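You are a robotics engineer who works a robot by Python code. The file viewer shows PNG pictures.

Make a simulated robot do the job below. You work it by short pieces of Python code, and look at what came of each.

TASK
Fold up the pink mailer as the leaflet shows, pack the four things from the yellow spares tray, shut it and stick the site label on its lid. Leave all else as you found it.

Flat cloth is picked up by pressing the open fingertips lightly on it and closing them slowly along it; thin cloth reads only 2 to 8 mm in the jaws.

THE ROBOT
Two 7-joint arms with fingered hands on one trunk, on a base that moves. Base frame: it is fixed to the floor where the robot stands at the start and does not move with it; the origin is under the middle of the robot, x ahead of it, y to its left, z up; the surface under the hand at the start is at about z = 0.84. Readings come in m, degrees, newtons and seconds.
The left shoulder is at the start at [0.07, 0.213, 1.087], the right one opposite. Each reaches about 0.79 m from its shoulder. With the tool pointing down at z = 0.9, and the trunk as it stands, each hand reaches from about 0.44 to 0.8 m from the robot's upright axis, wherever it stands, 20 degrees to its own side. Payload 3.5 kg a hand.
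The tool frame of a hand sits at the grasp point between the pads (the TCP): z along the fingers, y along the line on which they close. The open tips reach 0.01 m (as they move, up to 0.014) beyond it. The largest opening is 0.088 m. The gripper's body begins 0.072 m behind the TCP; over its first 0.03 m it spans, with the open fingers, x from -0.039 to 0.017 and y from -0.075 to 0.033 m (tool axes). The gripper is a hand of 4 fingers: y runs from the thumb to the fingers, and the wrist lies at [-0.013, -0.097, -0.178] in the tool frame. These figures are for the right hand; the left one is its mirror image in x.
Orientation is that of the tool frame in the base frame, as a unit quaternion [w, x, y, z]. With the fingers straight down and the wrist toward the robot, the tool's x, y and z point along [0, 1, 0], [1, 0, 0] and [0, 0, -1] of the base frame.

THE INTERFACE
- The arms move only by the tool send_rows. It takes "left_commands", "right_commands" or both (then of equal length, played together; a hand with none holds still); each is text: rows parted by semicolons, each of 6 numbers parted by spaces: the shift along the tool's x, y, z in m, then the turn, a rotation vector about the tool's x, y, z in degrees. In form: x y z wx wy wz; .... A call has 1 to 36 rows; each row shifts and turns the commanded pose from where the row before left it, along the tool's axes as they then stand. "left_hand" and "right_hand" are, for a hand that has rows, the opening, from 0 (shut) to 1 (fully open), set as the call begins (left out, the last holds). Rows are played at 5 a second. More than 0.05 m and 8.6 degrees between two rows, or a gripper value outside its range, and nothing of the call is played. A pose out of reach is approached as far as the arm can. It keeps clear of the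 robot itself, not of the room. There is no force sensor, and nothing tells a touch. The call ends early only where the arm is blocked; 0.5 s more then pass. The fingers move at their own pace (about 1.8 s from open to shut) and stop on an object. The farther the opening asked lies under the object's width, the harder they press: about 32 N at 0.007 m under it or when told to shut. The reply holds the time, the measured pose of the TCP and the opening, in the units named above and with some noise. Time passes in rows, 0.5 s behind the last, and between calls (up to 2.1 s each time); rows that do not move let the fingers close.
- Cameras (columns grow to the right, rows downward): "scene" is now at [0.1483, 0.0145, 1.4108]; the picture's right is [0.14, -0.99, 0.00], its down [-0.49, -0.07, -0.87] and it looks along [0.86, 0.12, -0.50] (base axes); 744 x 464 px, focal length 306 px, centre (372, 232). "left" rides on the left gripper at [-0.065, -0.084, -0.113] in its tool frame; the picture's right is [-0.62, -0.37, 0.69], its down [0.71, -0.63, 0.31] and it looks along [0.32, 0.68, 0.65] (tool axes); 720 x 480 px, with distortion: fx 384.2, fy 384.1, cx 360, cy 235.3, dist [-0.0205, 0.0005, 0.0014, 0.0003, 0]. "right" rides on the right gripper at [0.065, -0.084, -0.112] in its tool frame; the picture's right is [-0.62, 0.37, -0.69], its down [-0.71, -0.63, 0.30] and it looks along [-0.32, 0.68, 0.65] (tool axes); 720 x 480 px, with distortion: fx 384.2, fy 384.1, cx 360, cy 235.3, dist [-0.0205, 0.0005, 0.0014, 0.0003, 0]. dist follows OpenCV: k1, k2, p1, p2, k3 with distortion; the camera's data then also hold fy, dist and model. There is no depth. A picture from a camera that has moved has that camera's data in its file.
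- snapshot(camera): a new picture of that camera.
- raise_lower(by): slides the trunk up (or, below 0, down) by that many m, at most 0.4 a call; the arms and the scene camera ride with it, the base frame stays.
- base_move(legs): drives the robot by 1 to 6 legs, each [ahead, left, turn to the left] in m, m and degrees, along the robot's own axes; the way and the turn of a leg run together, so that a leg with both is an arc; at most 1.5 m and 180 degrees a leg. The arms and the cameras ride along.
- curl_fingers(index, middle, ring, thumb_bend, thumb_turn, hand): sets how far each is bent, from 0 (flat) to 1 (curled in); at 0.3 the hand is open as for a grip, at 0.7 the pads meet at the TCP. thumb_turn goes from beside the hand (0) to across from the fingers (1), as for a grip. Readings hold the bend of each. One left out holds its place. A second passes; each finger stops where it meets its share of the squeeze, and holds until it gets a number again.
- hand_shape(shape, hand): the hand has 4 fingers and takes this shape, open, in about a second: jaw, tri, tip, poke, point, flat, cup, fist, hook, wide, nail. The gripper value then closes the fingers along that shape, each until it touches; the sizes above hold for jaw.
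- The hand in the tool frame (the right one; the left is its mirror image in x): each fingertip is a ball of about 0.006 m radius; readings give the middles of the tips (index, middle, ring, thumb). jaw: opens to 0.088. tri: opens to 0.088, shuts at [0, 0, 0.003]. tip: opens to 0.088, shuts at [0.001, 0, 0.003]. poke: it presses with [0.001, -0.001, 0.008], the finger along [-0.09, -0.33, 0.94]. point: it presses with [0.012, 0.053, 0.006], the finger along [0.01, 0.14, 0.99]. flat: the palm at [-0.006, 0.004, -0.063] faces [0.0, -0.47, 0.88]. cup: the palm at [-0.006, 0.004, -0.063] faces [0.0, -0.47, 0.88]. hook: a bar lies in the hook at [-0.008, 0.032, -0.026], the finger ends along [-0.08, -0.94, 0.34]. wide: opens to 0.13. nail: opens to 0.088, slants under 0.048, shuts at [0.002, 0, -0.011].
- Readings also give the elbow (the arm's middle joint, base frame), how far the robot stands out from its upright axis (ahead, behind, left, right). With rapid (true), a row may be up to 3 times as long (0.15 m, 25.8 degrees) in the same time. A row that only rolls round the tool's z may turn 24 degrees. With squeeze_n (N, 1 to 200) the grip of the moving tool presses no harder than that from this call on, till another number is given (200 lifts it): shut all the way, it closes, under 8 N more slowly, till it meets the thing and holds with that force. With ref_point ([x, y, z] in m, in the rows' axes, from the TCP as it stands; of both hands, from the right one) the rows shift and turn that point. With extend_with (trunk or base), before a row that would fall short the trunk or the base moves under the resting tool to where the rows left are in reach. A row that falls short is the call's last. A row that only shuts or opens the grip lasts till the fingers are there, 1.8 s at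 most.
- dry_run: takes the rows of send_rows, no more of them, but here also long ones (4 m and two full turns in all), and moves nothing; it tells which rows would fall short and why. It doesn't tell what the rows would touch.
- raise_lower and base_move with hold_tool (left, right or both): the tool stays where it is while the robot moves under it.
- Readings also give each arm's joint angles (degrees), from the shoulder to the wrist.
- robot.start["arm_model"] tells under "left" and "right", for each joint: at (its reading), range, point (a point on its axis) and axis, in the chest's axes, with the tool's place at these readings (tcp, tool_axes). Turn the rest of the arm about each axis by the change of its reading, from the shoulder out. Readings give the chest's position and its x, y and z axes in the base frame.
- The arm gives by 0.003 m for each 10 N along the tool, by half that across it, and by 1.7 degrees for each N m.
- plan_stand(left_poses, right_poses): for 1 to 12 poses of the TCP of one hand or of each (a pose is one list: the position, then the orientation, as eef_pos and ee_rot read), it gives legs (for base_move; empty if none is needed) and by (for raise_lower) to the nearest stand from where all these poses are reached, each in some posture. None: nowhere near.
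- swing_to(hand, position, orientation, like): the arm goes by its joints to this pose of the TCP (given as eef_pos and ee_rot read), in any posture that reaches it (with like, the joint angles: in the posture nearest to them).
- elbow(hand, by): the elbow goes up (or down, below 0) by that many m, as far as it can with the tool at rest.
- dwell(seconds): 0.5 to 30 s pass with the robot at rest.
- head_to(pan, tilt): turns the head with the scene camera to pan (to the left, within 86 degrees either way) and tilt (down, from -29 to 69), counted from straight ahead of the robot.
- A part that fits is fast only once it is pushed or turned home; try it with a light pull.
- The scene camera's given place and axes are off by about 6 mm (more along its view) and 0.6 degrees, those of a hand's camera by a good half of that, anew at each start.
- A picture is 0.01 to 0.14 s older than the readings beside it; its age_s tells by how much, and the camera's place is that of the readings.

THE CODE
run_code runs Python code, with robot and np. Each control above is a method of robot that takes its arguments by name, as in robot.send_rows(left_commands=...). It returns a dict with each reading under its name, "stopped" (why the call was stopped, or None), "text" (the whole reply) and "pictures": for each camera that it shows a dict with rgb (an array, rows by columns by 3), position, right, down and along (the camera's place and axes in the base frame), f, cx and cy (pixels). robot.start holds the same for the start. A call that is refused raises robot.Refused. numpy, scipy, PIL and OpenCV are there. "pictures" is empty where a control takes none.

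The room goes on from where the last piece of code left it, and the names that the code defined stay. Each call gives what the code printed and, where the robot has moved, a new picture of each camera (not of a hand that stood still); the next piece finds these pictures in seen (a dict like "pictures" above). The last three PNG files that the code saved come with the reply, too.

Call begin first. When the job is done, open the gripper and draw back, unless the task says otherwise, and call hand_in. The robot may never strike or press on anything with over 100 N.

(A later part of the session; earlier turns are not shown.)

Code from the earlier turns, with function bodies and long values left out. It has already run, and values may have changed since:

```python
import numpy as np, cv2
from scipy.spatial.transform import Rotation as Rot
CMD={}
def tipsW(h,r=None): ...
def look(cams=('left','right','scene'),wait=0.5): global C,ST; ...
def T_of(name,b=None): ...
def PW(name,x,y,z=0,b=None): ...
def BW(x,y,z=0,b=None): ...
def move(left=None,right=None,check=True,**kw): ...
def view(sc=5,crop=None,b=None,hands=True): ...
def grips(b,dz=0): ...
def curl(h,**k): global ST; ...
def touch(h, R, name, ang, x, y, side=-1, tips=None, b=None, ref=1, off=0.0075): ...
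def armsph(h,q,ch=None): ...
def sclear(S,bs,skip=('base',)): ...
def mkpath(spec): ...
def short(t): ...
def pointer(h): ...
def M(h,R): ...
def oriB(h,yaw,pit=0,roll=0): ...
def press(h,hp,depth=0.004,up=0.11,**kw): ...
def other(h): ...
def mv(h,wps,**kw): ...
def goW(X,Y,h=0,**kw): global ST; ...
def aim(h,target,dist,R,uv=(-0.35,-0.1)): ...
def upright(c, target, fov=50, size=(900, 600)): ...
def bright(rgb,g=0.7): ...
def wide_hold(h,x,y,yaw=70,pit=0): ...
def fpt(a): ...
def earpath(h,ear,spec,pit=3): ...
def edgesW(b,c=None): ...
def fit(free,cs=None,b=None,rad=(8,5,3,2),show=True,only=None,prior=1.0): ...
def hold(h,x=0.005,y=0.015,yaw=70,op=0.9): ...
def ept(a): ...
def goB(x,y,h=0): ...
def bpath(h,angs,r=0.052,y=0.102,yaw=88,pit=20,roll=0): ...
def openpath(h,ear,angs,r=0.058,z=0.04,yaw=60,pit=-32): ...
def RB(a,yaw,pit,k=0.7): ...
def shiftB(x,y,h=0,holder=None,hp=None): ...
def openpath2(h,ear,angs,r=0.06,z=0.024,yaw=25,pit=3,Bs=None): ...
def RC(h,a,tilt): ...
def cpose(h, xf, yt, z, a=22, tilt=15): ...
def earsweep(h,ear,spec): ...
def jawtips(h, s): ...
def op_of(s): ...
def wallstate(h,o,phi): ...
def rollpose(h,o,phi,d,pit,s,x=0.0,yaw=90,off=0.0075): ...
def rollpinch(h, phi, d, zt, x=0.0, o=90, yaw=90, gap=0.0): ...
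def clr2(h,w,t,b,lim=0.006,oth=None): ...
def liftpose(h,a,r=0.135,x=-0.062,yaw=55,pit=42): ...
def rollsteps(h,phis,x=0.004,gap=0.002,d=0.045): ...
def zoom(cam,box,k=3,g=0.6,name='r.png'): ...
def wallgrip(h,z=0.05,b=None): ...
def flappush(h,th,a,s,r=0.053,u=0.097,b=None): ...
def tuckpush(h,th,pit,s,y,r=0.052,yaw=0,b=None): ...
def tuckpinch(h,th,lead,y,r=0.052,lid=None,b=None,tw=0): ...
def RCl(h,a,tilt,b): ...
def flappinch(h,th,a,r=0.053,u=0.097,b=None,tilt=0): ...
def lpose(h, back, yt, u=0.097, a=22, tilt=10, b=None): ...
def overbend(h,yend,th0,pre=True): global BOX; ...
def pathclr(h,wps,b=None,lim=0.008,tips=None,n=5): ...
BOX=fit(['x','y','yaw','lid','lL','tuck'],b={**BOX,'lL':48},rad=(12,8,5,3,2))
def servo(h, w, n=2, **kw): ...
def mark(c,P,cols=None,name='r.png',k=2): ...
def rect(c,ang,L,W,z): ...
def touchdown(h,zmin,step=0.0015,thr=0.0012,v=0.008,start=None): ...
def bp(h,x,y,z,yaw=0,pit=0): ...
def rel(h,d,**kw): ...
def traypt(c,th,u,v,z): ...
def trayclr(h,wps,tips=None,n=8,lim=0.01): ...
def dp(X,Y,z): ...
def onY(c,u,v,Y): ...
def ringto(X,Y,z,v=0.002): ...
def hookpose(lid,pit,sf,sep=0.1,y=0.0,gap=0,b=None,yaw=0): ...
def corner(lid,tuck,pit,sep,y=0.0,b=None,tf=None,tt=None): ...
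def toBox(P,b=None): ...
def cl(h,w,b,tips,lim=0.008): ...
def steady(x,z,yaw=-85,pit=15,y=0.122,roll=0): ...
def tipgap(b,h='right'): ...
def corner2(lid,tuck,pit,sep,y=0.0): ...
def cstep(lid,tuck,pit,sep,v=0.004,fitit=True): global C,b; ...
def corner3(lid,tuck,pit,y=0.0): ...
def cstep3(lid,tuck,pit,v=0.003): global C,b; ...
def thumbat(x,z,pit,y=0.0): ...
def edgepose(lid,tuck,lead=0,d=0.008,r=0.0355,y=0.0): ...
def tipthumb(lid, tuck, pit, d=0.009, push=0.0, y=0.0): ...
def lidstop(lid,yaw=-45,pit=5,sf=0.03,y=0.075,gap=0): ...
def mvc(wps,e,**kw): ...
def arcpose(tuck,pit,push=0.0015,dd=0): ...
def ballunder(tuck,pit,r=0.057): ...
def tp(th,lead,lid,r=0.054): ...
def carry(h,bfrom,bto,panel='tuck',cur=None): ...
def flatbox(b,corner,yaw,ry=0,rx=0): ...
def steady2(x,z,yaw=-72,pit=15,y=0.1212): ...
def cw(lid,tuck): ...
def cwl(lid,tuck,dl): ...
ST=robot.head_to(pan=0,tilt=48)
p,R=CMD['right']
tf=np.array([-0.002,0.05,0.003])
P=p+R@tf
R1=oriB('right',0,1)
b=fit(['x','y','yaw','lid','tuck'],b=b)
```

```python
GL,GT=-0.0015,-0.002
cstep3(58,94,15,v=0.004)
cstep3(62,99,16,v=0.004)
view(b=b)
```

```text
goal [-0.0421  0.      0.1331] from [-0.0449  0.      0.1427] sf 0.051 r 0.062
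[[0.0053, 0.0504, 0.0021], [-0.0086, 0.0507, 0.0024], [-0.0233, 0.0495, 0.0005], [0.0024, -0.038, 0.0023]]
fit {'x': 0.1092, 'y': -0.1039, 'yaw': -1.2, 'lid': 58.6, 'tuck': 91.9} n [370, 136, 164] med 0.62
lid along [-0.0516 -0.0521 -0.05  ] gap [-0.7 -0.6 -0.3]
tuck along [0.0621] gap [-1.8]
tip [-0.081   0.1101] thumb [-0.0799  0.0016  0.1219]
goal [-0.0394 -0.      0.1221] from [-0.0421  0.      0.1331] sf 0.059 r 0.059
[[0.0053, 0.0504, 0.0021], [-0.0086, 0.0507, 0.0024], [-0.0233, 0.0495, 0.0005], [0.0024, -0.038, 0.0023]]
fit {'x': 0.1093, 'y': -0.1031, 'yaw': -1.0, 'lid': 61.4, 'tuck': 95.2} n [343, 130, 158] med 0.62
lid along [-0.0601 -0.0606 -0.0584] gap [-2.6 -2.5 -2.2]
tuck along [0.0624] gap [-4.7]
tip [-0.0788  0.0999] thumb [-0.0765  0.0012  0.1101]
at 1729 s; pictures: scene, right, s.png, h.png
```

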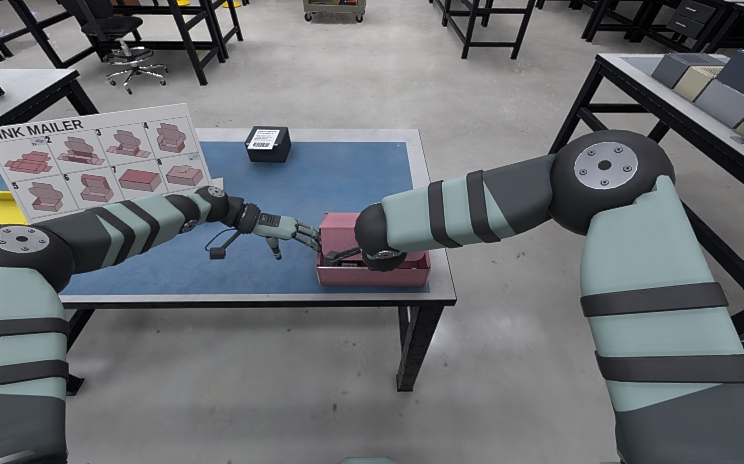

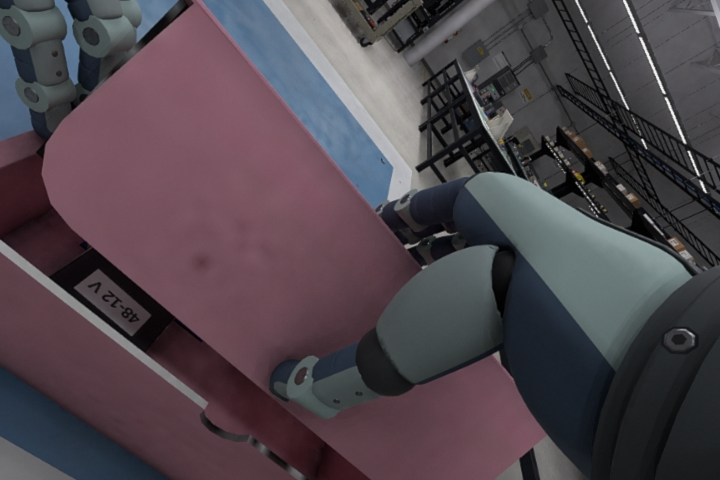

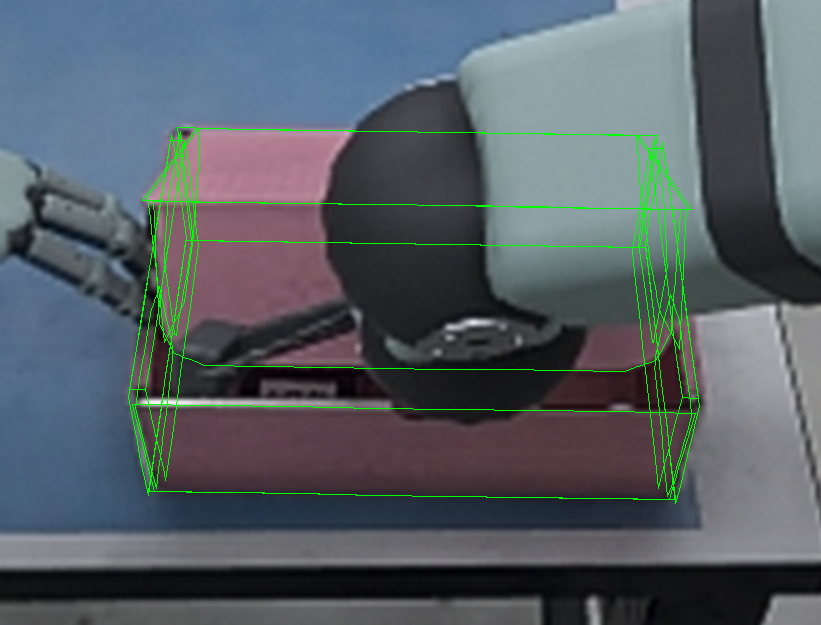

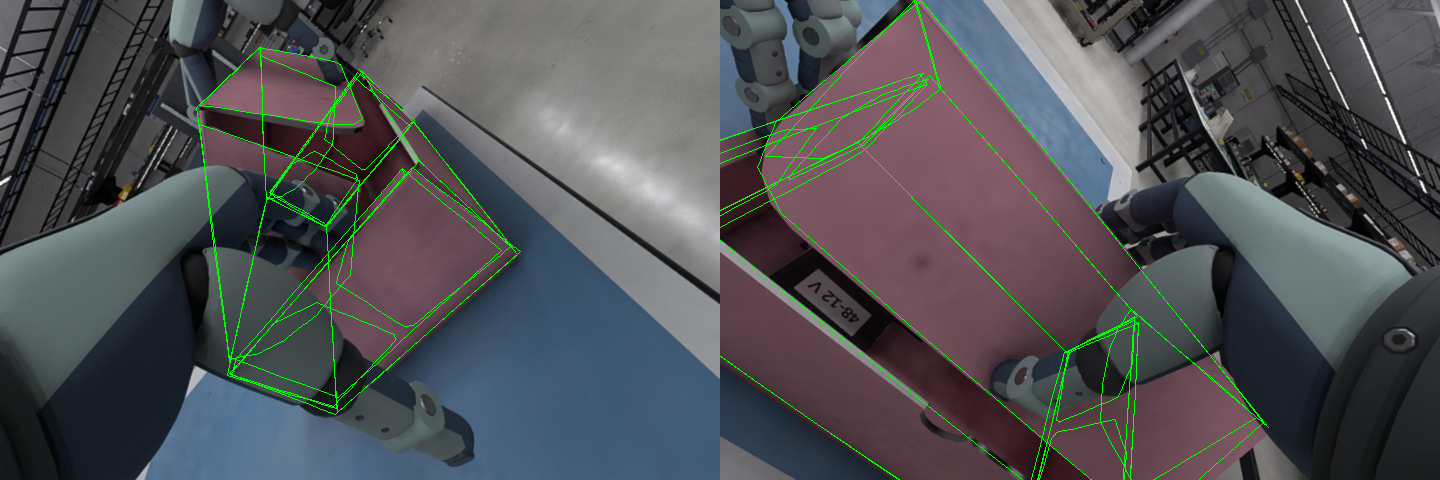

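```python
GL,GT=-0.002,-0.004
cstep3(66,100,15,v=0.004)
view(b=b)
```

```text
goal [-0.0367  0.      0.1133] from [-0.0394 -0.      0.1221] sf 0.065 r 0.053
[[0.0053, 0.0504, 0.0021], [-0.0087, 0.0505, 0.0034], [-0.0233, 0.0495, 0.0005], [0.0031, -0.0389, 0.0017]]
fit {'x': 0.1092, 'y': -0.1022, 'yaw': -1.0, 'lid': 64.0, 'tuck': 98.7} n [338, 112, 171] med 0.58
lid along [-0.068  -0.0691 -0.0663] gap [-4.3 -5.  -3.6]
tuck along [0.0616] gap [-4.5]
tip [-0.0755  0.0906] thumb [-0.0743  0.0011  0.1019]
at 1731 s; pictures: scene, right, s.png, h.png
```

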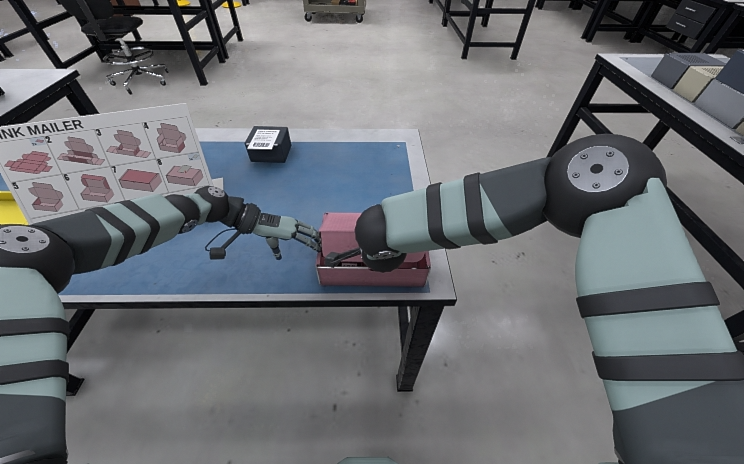

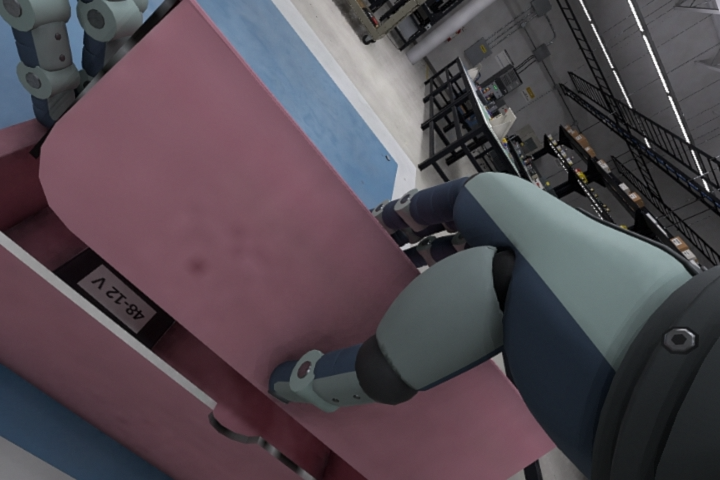

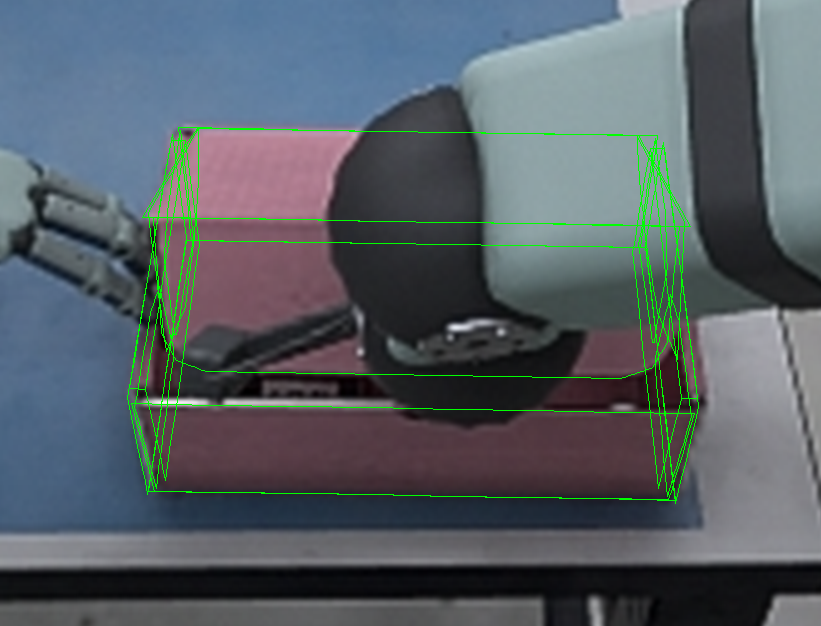

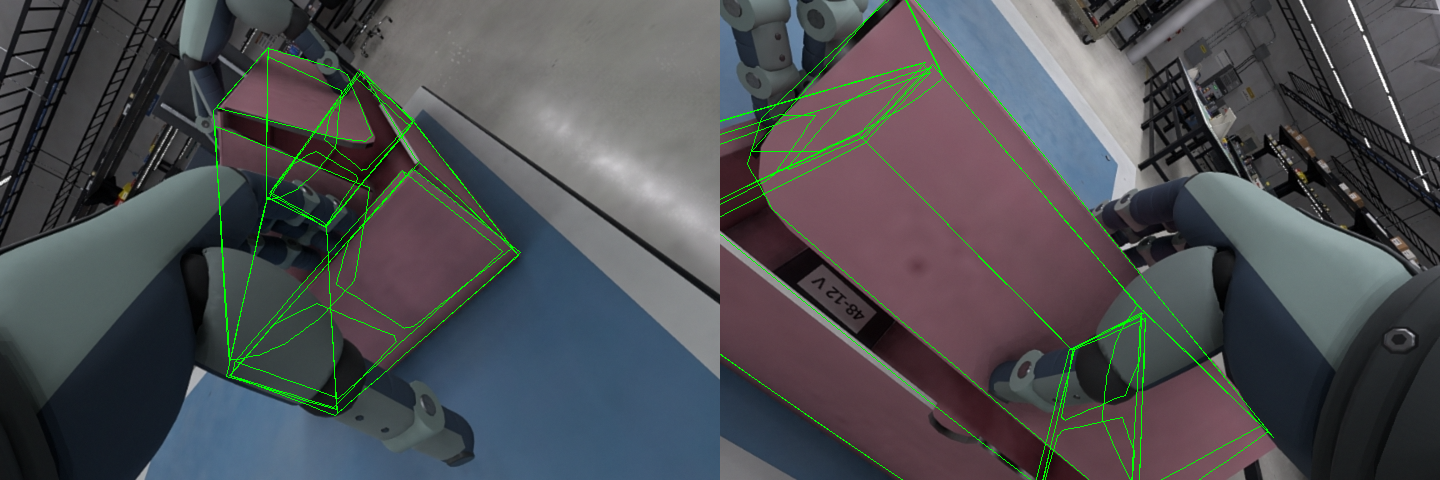

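```python
GL,GT=-0.004,-0.004
for a in [(69,99,15),(72,99,14),(72,99,12),(74,98,11)]:
    w,bb,sf,r=corner3(*a); print(a,toBox(w[0]).round(4)[[0,2]],'sf %.3f r %.3f'%(sf,r),toBox(w[0]+w[1]@np.array(ST['right_fingertips'][3])).round(4),cl('right',w,bb,np.array(ST['right_fingertips']),lim=0.004))
cstep3(69,99,15,v=0.004)
view(b=b)
```

```text
(69, 99, 15) [-0.0372  0.1063] sf 0.068 r 0.050 [-0.0743  0.0031  0.0946] {'f0/lid': -3, 'f1/lid': -4, 'f2/lid': -3, 'thumb/tuck': -3}
(72, 99, 14) [-0.0365  0.1021] sf 0.071 r 0.045 [-0.0738  0.0031  0.091 ] {'f0/lid': -4, 'f1/lid': -4, 'f2/lid': -3, 'thumb/tuck': -3}
(72, 99, 12) [-0.0355  0.1032] sf 0.072 r 0.043 [-0.0732  0.0031  0.0935] {'f0/lid': -4, 'f1/lid': -5, 'f2/lid': -3, 'thumb/tuck': -3}
(74, 98, 11) [-0.0357  0.1012] sf 0.073 r 0.039 [-0.0735  0.0031  0.0921] {'f0/lid': -3, 'f1/lid': -5, 'f2/lid': -3, 'thumb/tuck': -4}
goal [-0.0372 -0.      0.1063] from [-0.0367  0.      0.1133] sf 0.068 r 0.050
[[0.0047, 0.0519, 0.0021], [-0.0087, 0.0505, 0.0034], [-0.0233, 0.0495, 0.0005], [0.0032, -0.0392, 0.0036]]
fit {'x': 0.1095, 'y': -0.102, 'yaw': -1.1, 'lid': 67.0, 'tuck': 92.8} n [330, 98, 186] med 0.57
lid along [-0.0711 -0.071  -0.0684] gap [-3.7 -5.5 -4.1]
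tuck along [0.0608] gap [-11.]
tip [-0.0828  0.0852] thumb [-0.0745  0.0017  0.0943]
at 1732 s; pictures: scene, right, s.png, h.png
```

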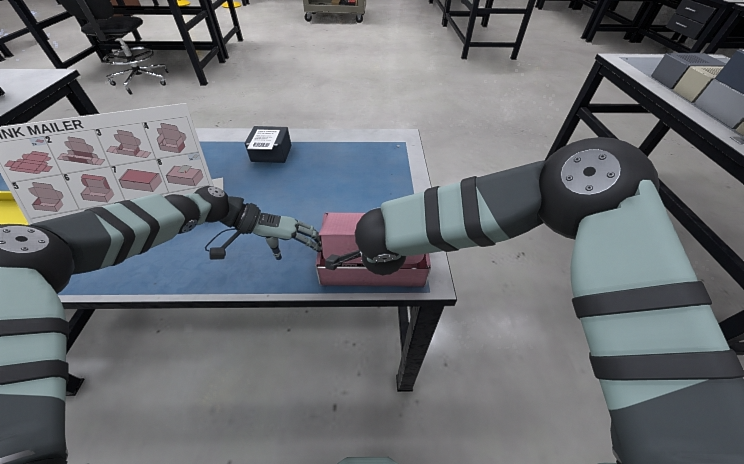

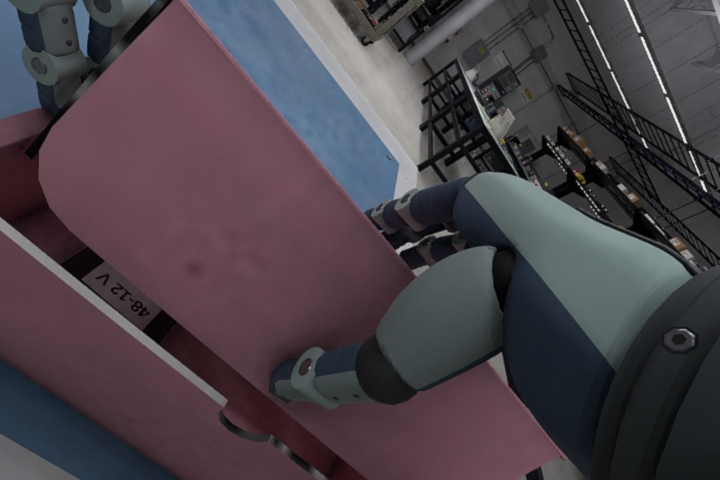

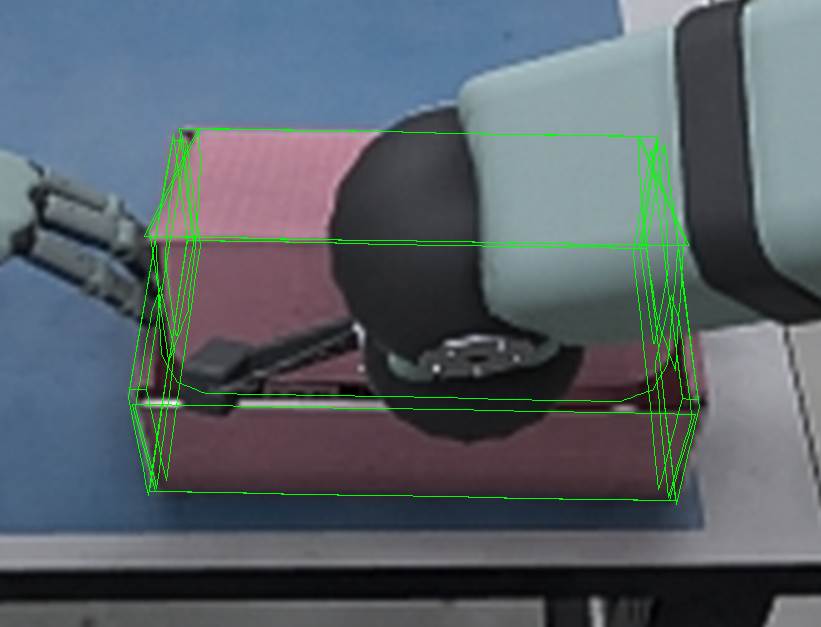

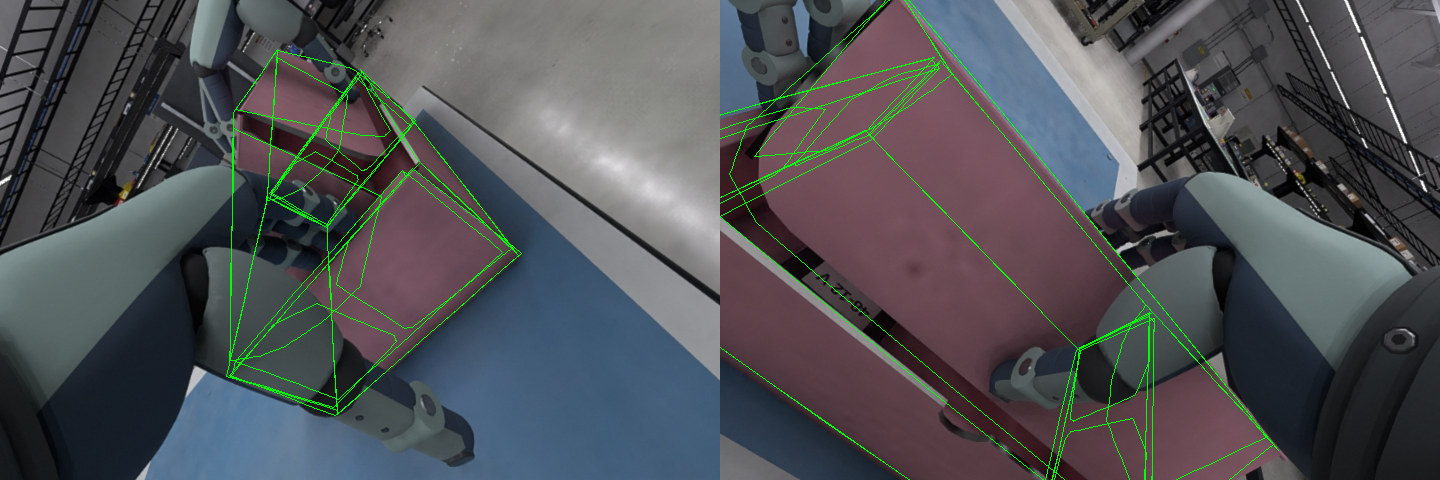

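```python
C=look()
b=fit(['x','y','yaw','lid','tuck'],b={**b,'tuck':101,'lid':67},rad=(3,2,2)); tipgap(b); print('tip',toBox(PW('tuck',0.3845,0,0,b),b).round(4)[[0,2]])
zoom('left',(180,20,480,280),4,name='l.png'); zoom('right',(0,0,360,300),3,name='r.png'); zoom('scene',(300,200,450,300),8,name='s.png')
```

```text
fit {'x': 0.1096, 'y': -0.1029, 'yaw': -1.1, 'lid': 67.1, 'tuck': 101.3} n [343, 116, 183] med 0.60
lid along [-0.071  -0.0709 -0.0682] gap [-3.7 -5.5 -4. ]
tuck along [0.0604] gap [-1.9]
tip [-0.0729  0.0811]
at 1733 s; pictures: scene, l.png, r.png, s.png
```

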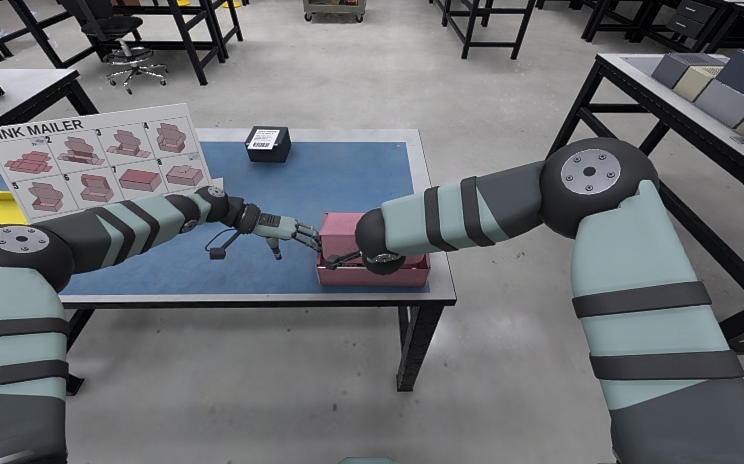

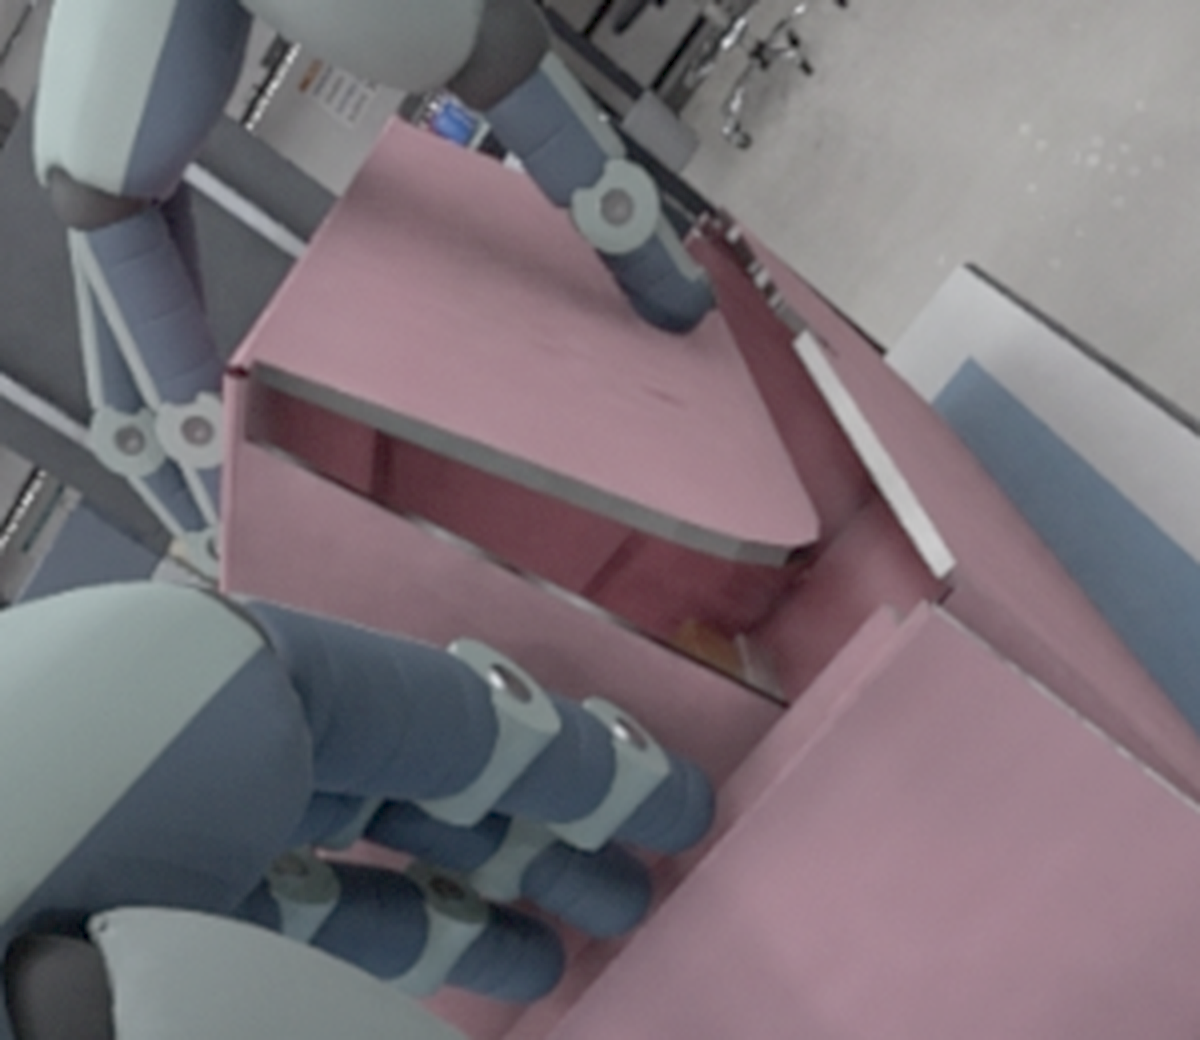

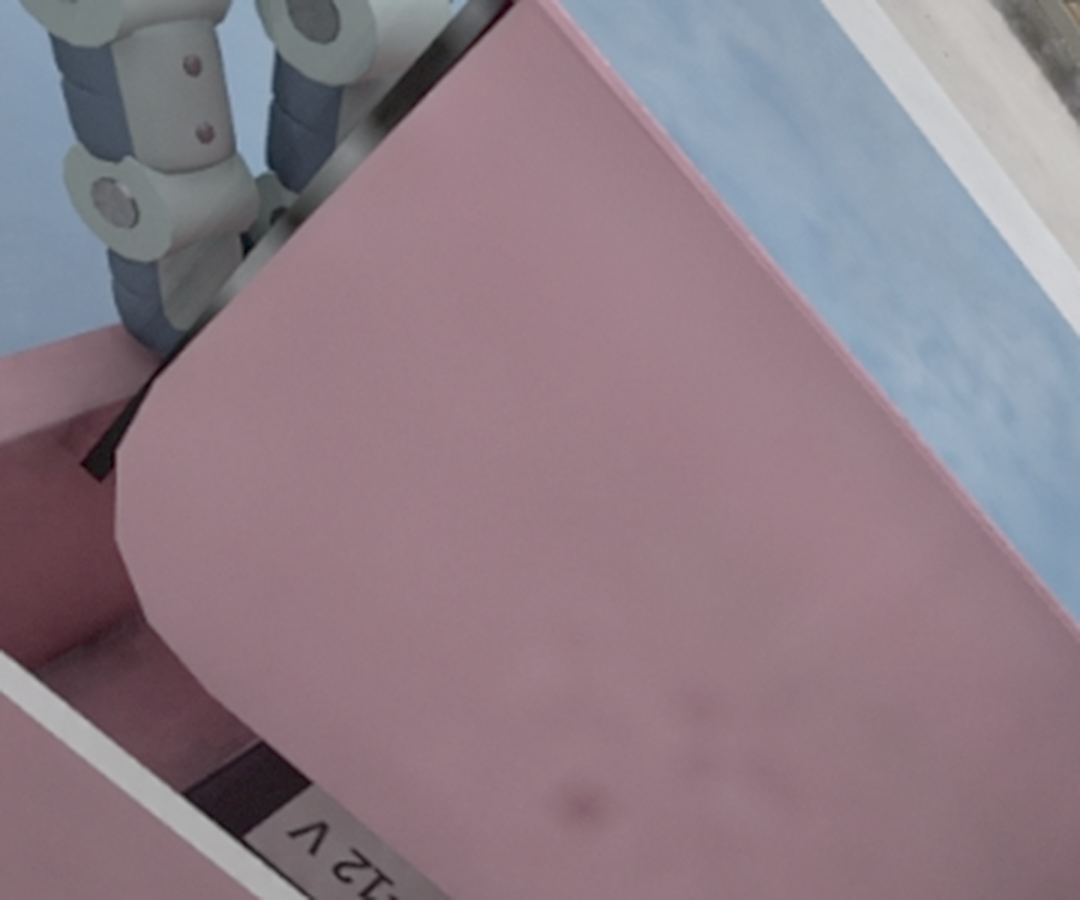

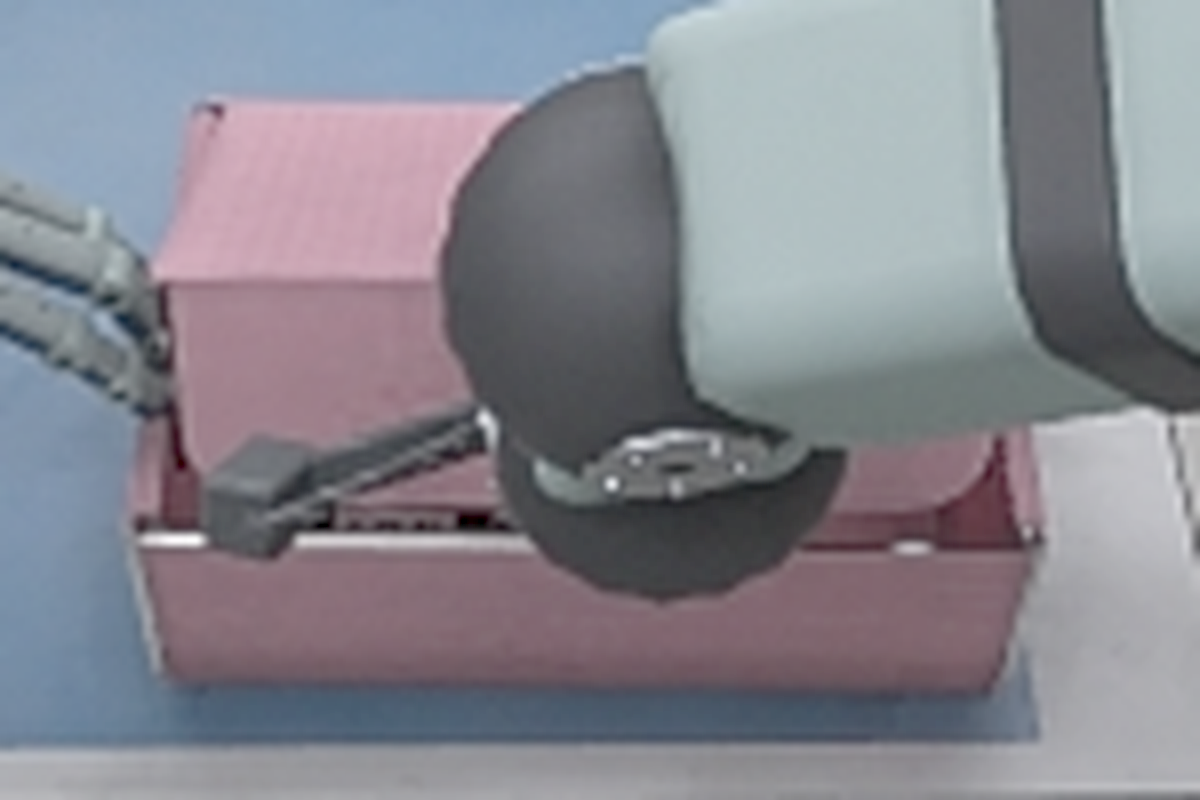

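```python
BOX.update(b)
def about_hinge(w,deg,keep=0):
    h=PW('lid',0.1565,0,0,b); ax=T_of('lid',b)[1][:,1]
    Q=Rot.from_rotvec(-ax*np.radians(deg)).as_matrix(); Q2=Rot.from_rotvec(-ax*np.radians(deg-keep)).as_matrix()
    return h+Q@(w[0]-h),Q2@w[1]
print(toBox(PW('lid',0.1565,0,0,b)).round(4))
T=np.array(ST['right_fingertips'])
w=about_hinge(CMD['right'],5,keep=2.5); w=(w[0]+np.array([-0.002,0,0]),w[1])
print(toBox(w[0]).round(4),toBox(w[0]+T@w[1].T).round(4),cl('right',w,{**b,'lid':72.5,'tuck':99},T,lim=0.008))
```

```text
[0.0853 0.     0.0777]
[-0.0415 -0.0004  0.0955] [[ 0.0086  0.0045  0.1091]
 [ 0.0077 -0.0089  0.1074]
 [ 0.006  -0.0235  0.1099]
 [-0.0778  0.0026  0.0803]] {'thumb/F': -1, 'f0/lid': -7, 'f1/lid': -5, 'f2/lid': -6, 'thumb/tuck': -2}
at 1733 s; pictures: none, as the robot has not moved
```

```python
w=(w[0]+np.array([0.001,0,0]),w[1])
move(right=[w],v=0.005,w=1.2,hold=1); print(ST['right_fingertips'])
C=look()
b=fit(['x','y','yaw','lid','tuck'],b={**b,'tuck':100,'lid':72},rad=(3,2,2)); tipgap(b); print('tip',toBox(PW('tuck',0.3845,0,0,b),b).round(4)[[0,2]],toBox(tipsW('right')).round(4))
zoom('left',(180,20,480,280),3,name='l.png'); view(b=b)
```

```text
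right at [ 0.0678 -0.1037  0.9418] err mm [-1.3 -1.2  1.8] deg [ 0.1 -0.5  0.1] open 0.0744
[[0.0047, 0.0519, 0.0021], [-0.0087, 0.0505, 0.0034], [-0.0233, 0.0495, 0.0005], [0.003, -0.0382, 0.0032]]
fit {'x': 0.1091, 'y': -0.1011, 'yaw': -0.6, 'lid': 72.9, 'tuck': 102.3} n [302, 141, 151] med 0.80
lid along [-0.072  -0.0717 -0.069 ] gap [-5.3 -7.2 -5.7]
tuck along [0.0561] gap [0.9]
tip [-0.0712  0.0647] [[ 0.0082  0.0034  0.1111]
 [ 0.0073 -0.01    0.1095]
 [ 0.0056 -0.0246  0.1119]
 [-0.0772  0.0012  0.0823]]
at 1734 s; pictures: scene, right, l.png, s.png, h.png
```

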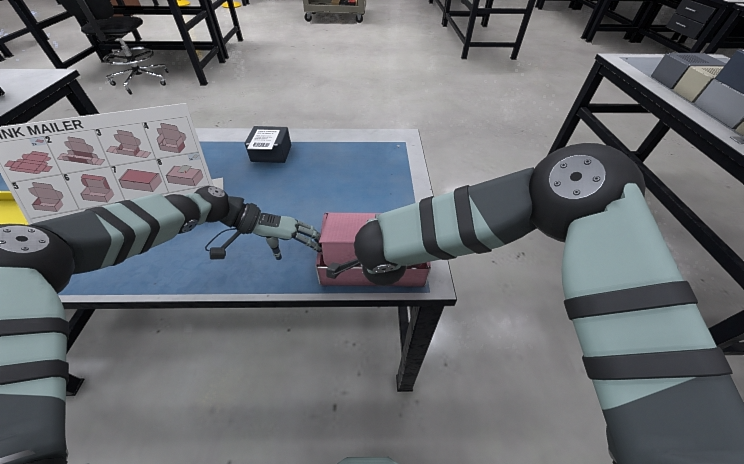

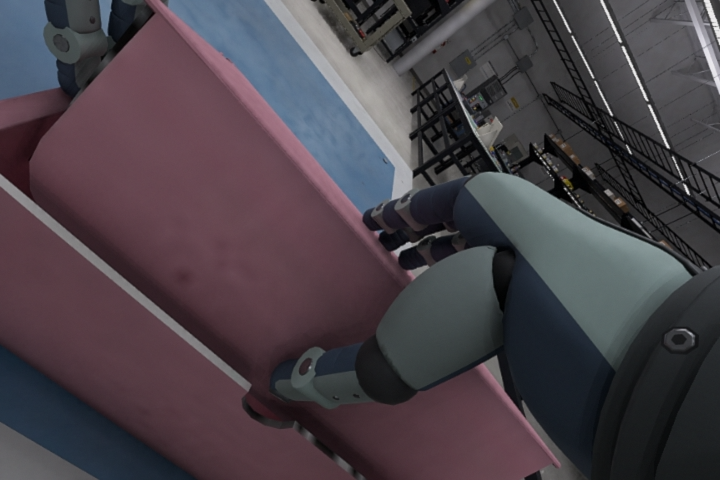

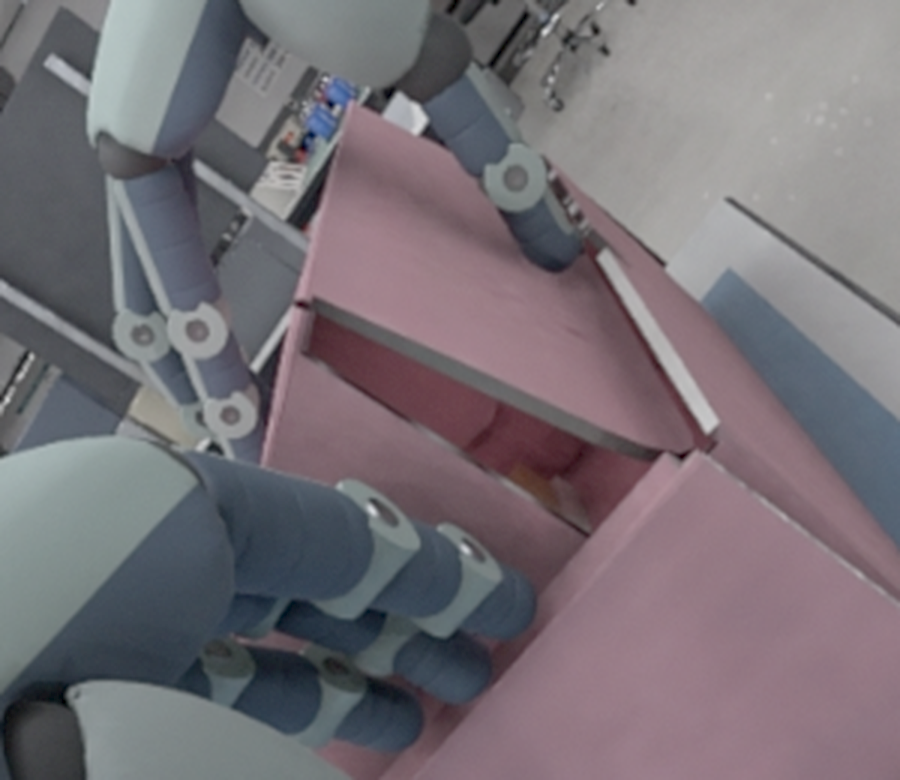

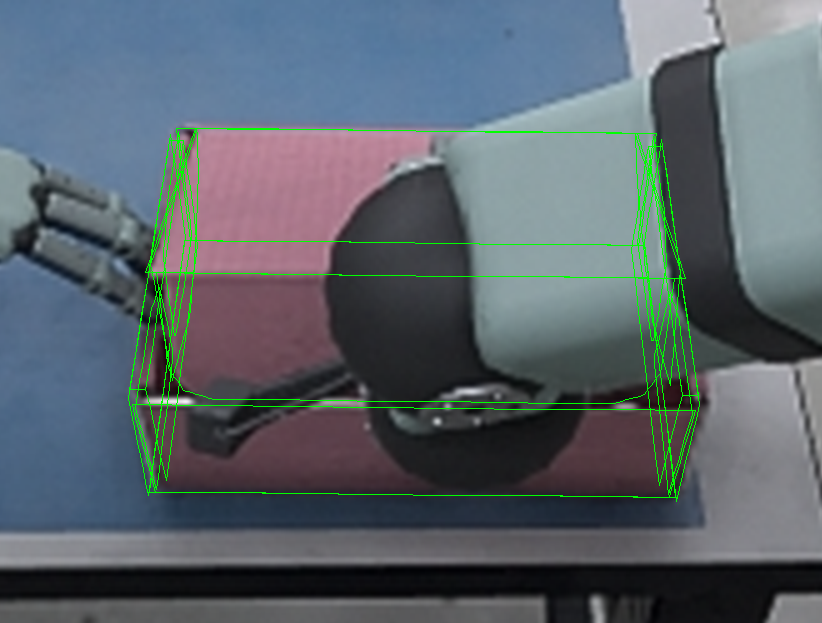

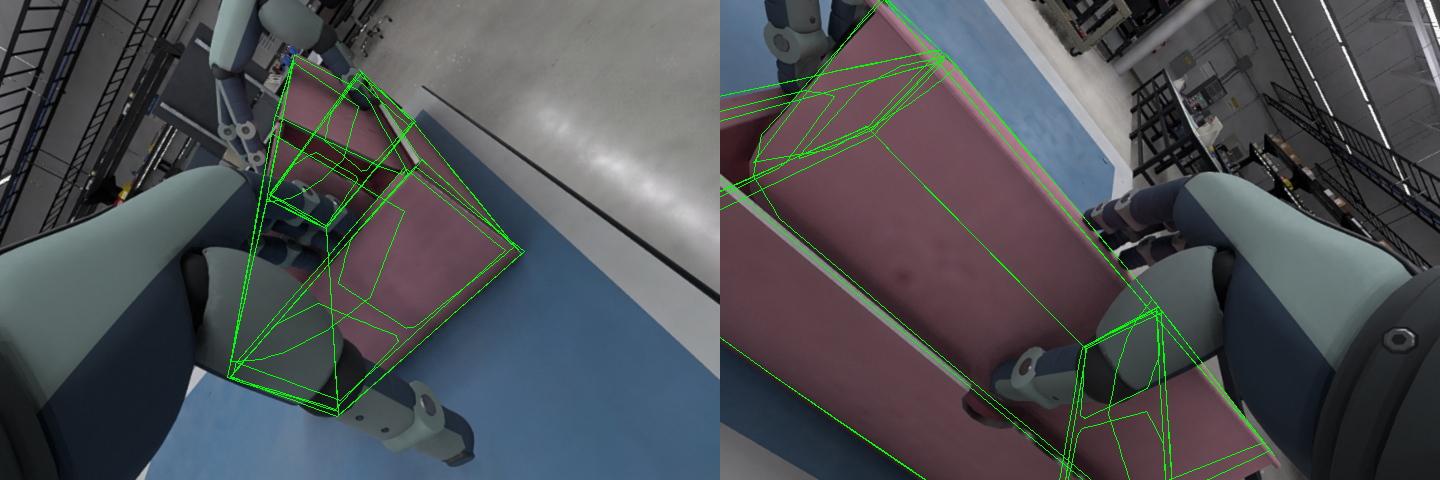

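```python
p,R=CMD['right']; tt=np.array(ST['right_fingertips'][3]); P=p+R@tt
R1=Rot.from_rotvec(T_of('lid',b)[1][:,1]*np.radians(2.5)).as_matrix()@R
w=(P-R1@tt+np.array([-0.0015,0,0.001]),R1); print(toBox(w[0]+T@w[1].T).round(4))
move(right=[w],v=0.004,w=1.0,hold=1)
curl('right',thumb_bend=0.15)
C=look()
b=fit(['x','y','yaw','lid','tuck'],b={**b,'tuck':93,'lid':74},rad=(4,3,2)); tipgap(b); print('tip',toBox(PW('tuck',0.3845,0,0,b),b).round(4)[[0,2]],toBox(tipsW('right')).round(4))
zoom('left',(180,20,480,280),3,name='l.png'); view(b=b)
```

```text
[[ 0.0093  0.0045  0.1063]
 [ 0.0083 -0.0089  0.1047]
 [ 0.0067 -0.0235  0.1073]
 [-0.0783  0.0026  0.0813]]
right at [ 0.0676 -0.1029  0.9405] err mm [-0.6 -0.4  1.1] deg [-0.2 -0.8 -0. ] open 0.0743
[[0.0066, 0.0511, 0.0005], [-0.0089, 0.0515, 0.0031], [-0.0233, 0.0495, 0.0005], [-0.0012, -0.0653, -0.0058]] [0.3, 0.29, 0.3, 0.0, 1.0]
fit {'x': 0.1098, 'y': -0.101, 'yaw': -0.2, 'lid': 75.0, 'tuck': 88.2} n [269, 117, 179] med 0.73
lid along [-0.0726 -0.0741 -0.0707] gap [-4.6 -6.5 -5.6]
tuck along [0.0603] gap [16.6]
tip [-0.0877  0.0636] [[ 0.0085  0.0053  0.1088]
 [ 0.0095 -0.0102  0.1065]
 [ 0.0069 -0.0246  0.1085]
 [-0.1054 -0.0027  0.0839]]
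at 1737 s; pictures: scene, right, l.png, s.png, h.png
```

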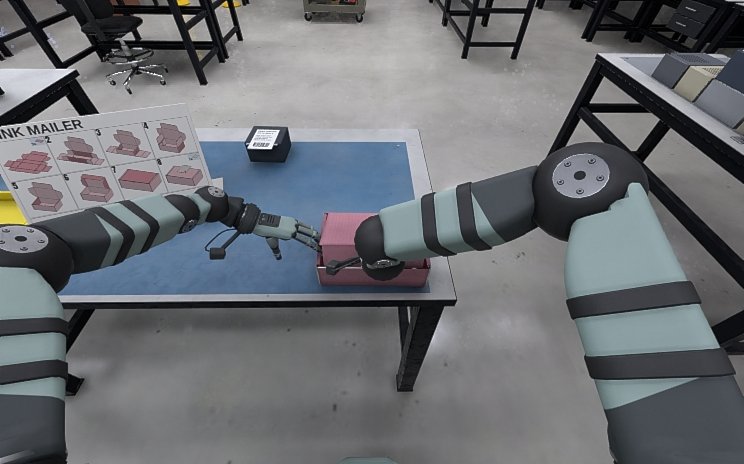

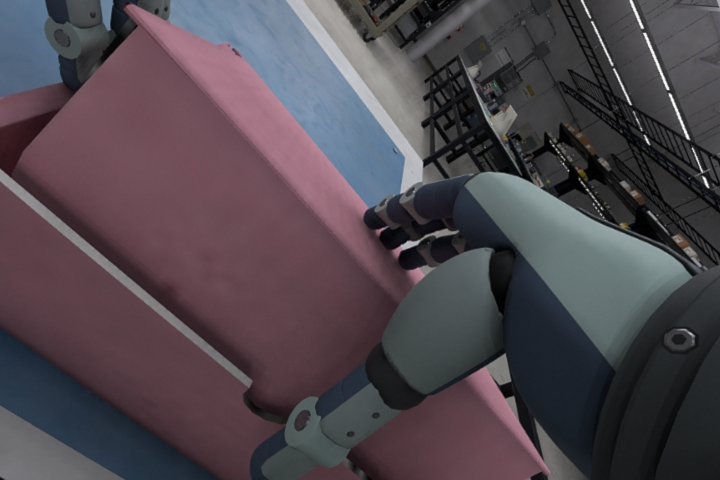

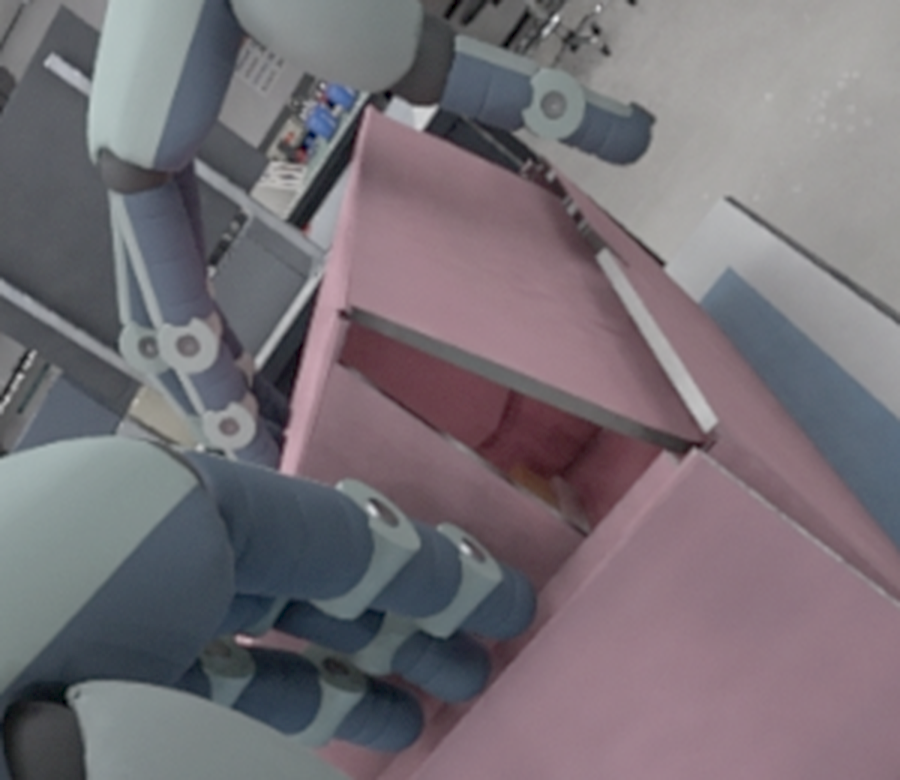

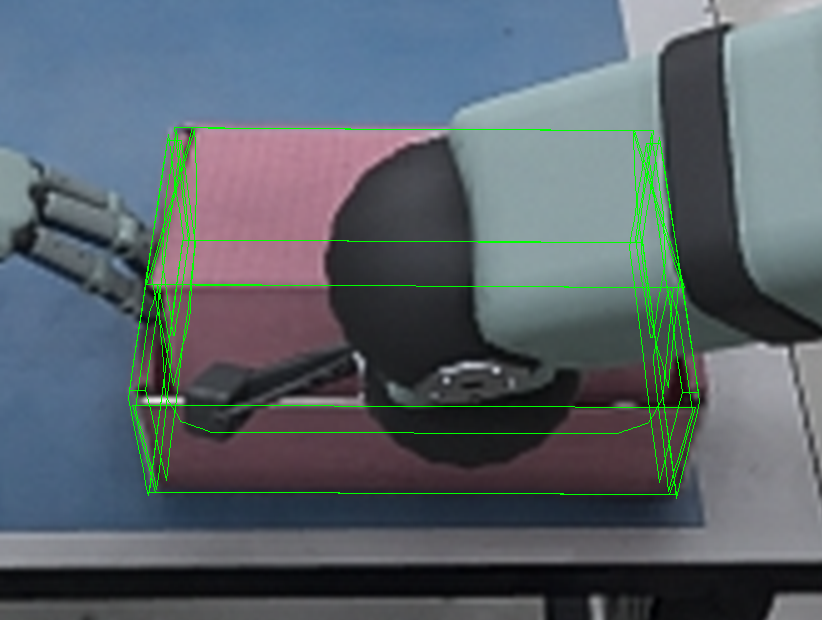

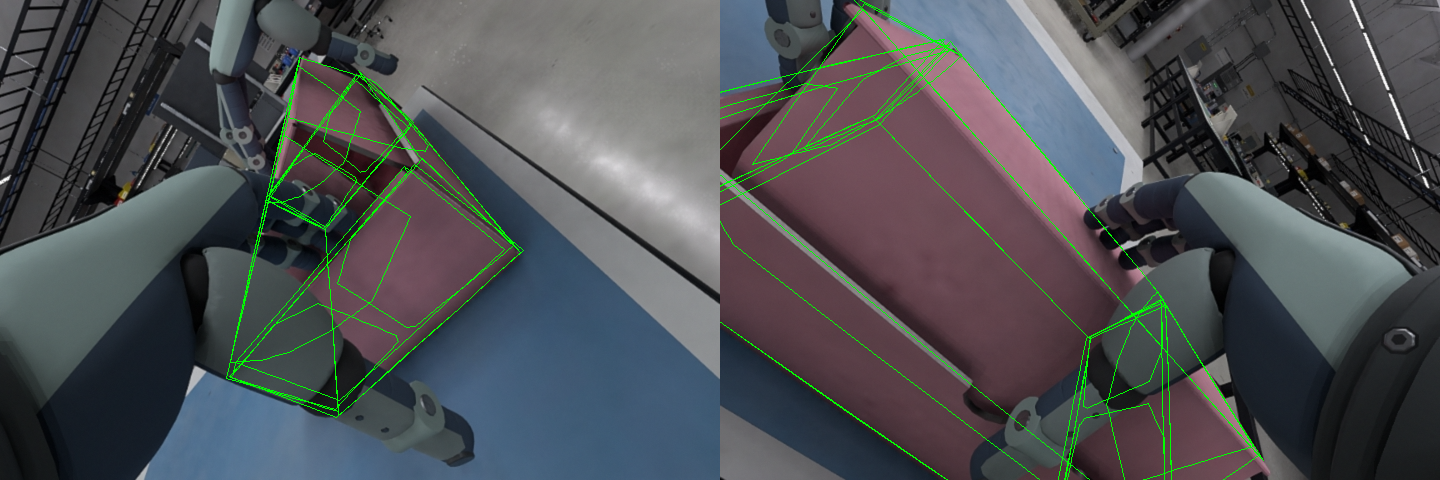

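```python
BOX.update({'x':0.1093,'y':-0.103,'yaw':-1.0})
tf=np.array([-0.009,0.051,0.003])
def fpress(x,z,pit,y=-0.009): 
    R=oriB('right',0,pit); return (BW(x,y,z)-R@tf,R)
print(toBox(CMD['right'][0]+CMD['right'][1]@tf).round(4))
for x,z,pit in ((0.007,0.098,9),(0.006,0.091,5)):
    move(right=[fpress(x,z,pit)],v=0.006,w=2.5,hold=1); print(toBox(tipsW('right')).round(4),ST['right_fingertips'])
C=look()
b=fit(['x','y','yaw','lid'],b={**b,**{k:BOX[k] for k in('x','y','yaw')},'tuck':88,'lid':87},rad=(4,3,2)); tipgap(b)
zoom('left',(180,20,480,280),3,name='l.png'); view(b=b)
```

```text
[ 0.009  -0.009   0.1052]
right at [ 0.0653 -0.1037  0.9377] err mm [-0.2 -1.5  0.2] deg [-0.1 -0.7 -0. ] open 0.1015
[[ 0.0065  0.0031  0.0992]
 [ 0.0079 -0.0103  0.0999]
 [ 0.0049 -0.0248  0.101 ]
 [-0.1093 -0.0026  0.088 ]] [[0.0046, 0.0508, 0.0026], [-0.0088, 0.0523, 0.0021], [-0.0233, 0.0495, 0.0005], [-0.0012, -0.0653, -0.0058]]
right at [ 0.063 -0.103  0.936] err mm [-1.3 -0.8  2. ] deg [-0.3 -0.4 -0. ] open 0.1008
[[ 0.0057  0.0048  0.0942]
 [ 0.0059 -0.0096  0.0944]
 [ 0.003  -0.0241  0.0958]
 [-0.1119 -0.002   0.0911]] [[0.0056, 0.052, 0.0022], [-0.0088, 0.0523, 0.0021], [-0.0233, 0.0495, 0.0005], [-0.0012, -0.0653, -0.0058]]
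fit {'x': 0.1091, 'y': -0.1013, 'yaw': -0.3, 'lid': 86.4} n [328, 193, 259] med 0.62
lid along [-0.0729 -0.0746 -0.0713] gap [-2.9 -2.8 -1.9]
tuck along [0.0175] gap [33.2]
at 1739 s; pictures: scene, right, l.png, s.png, h.png
```

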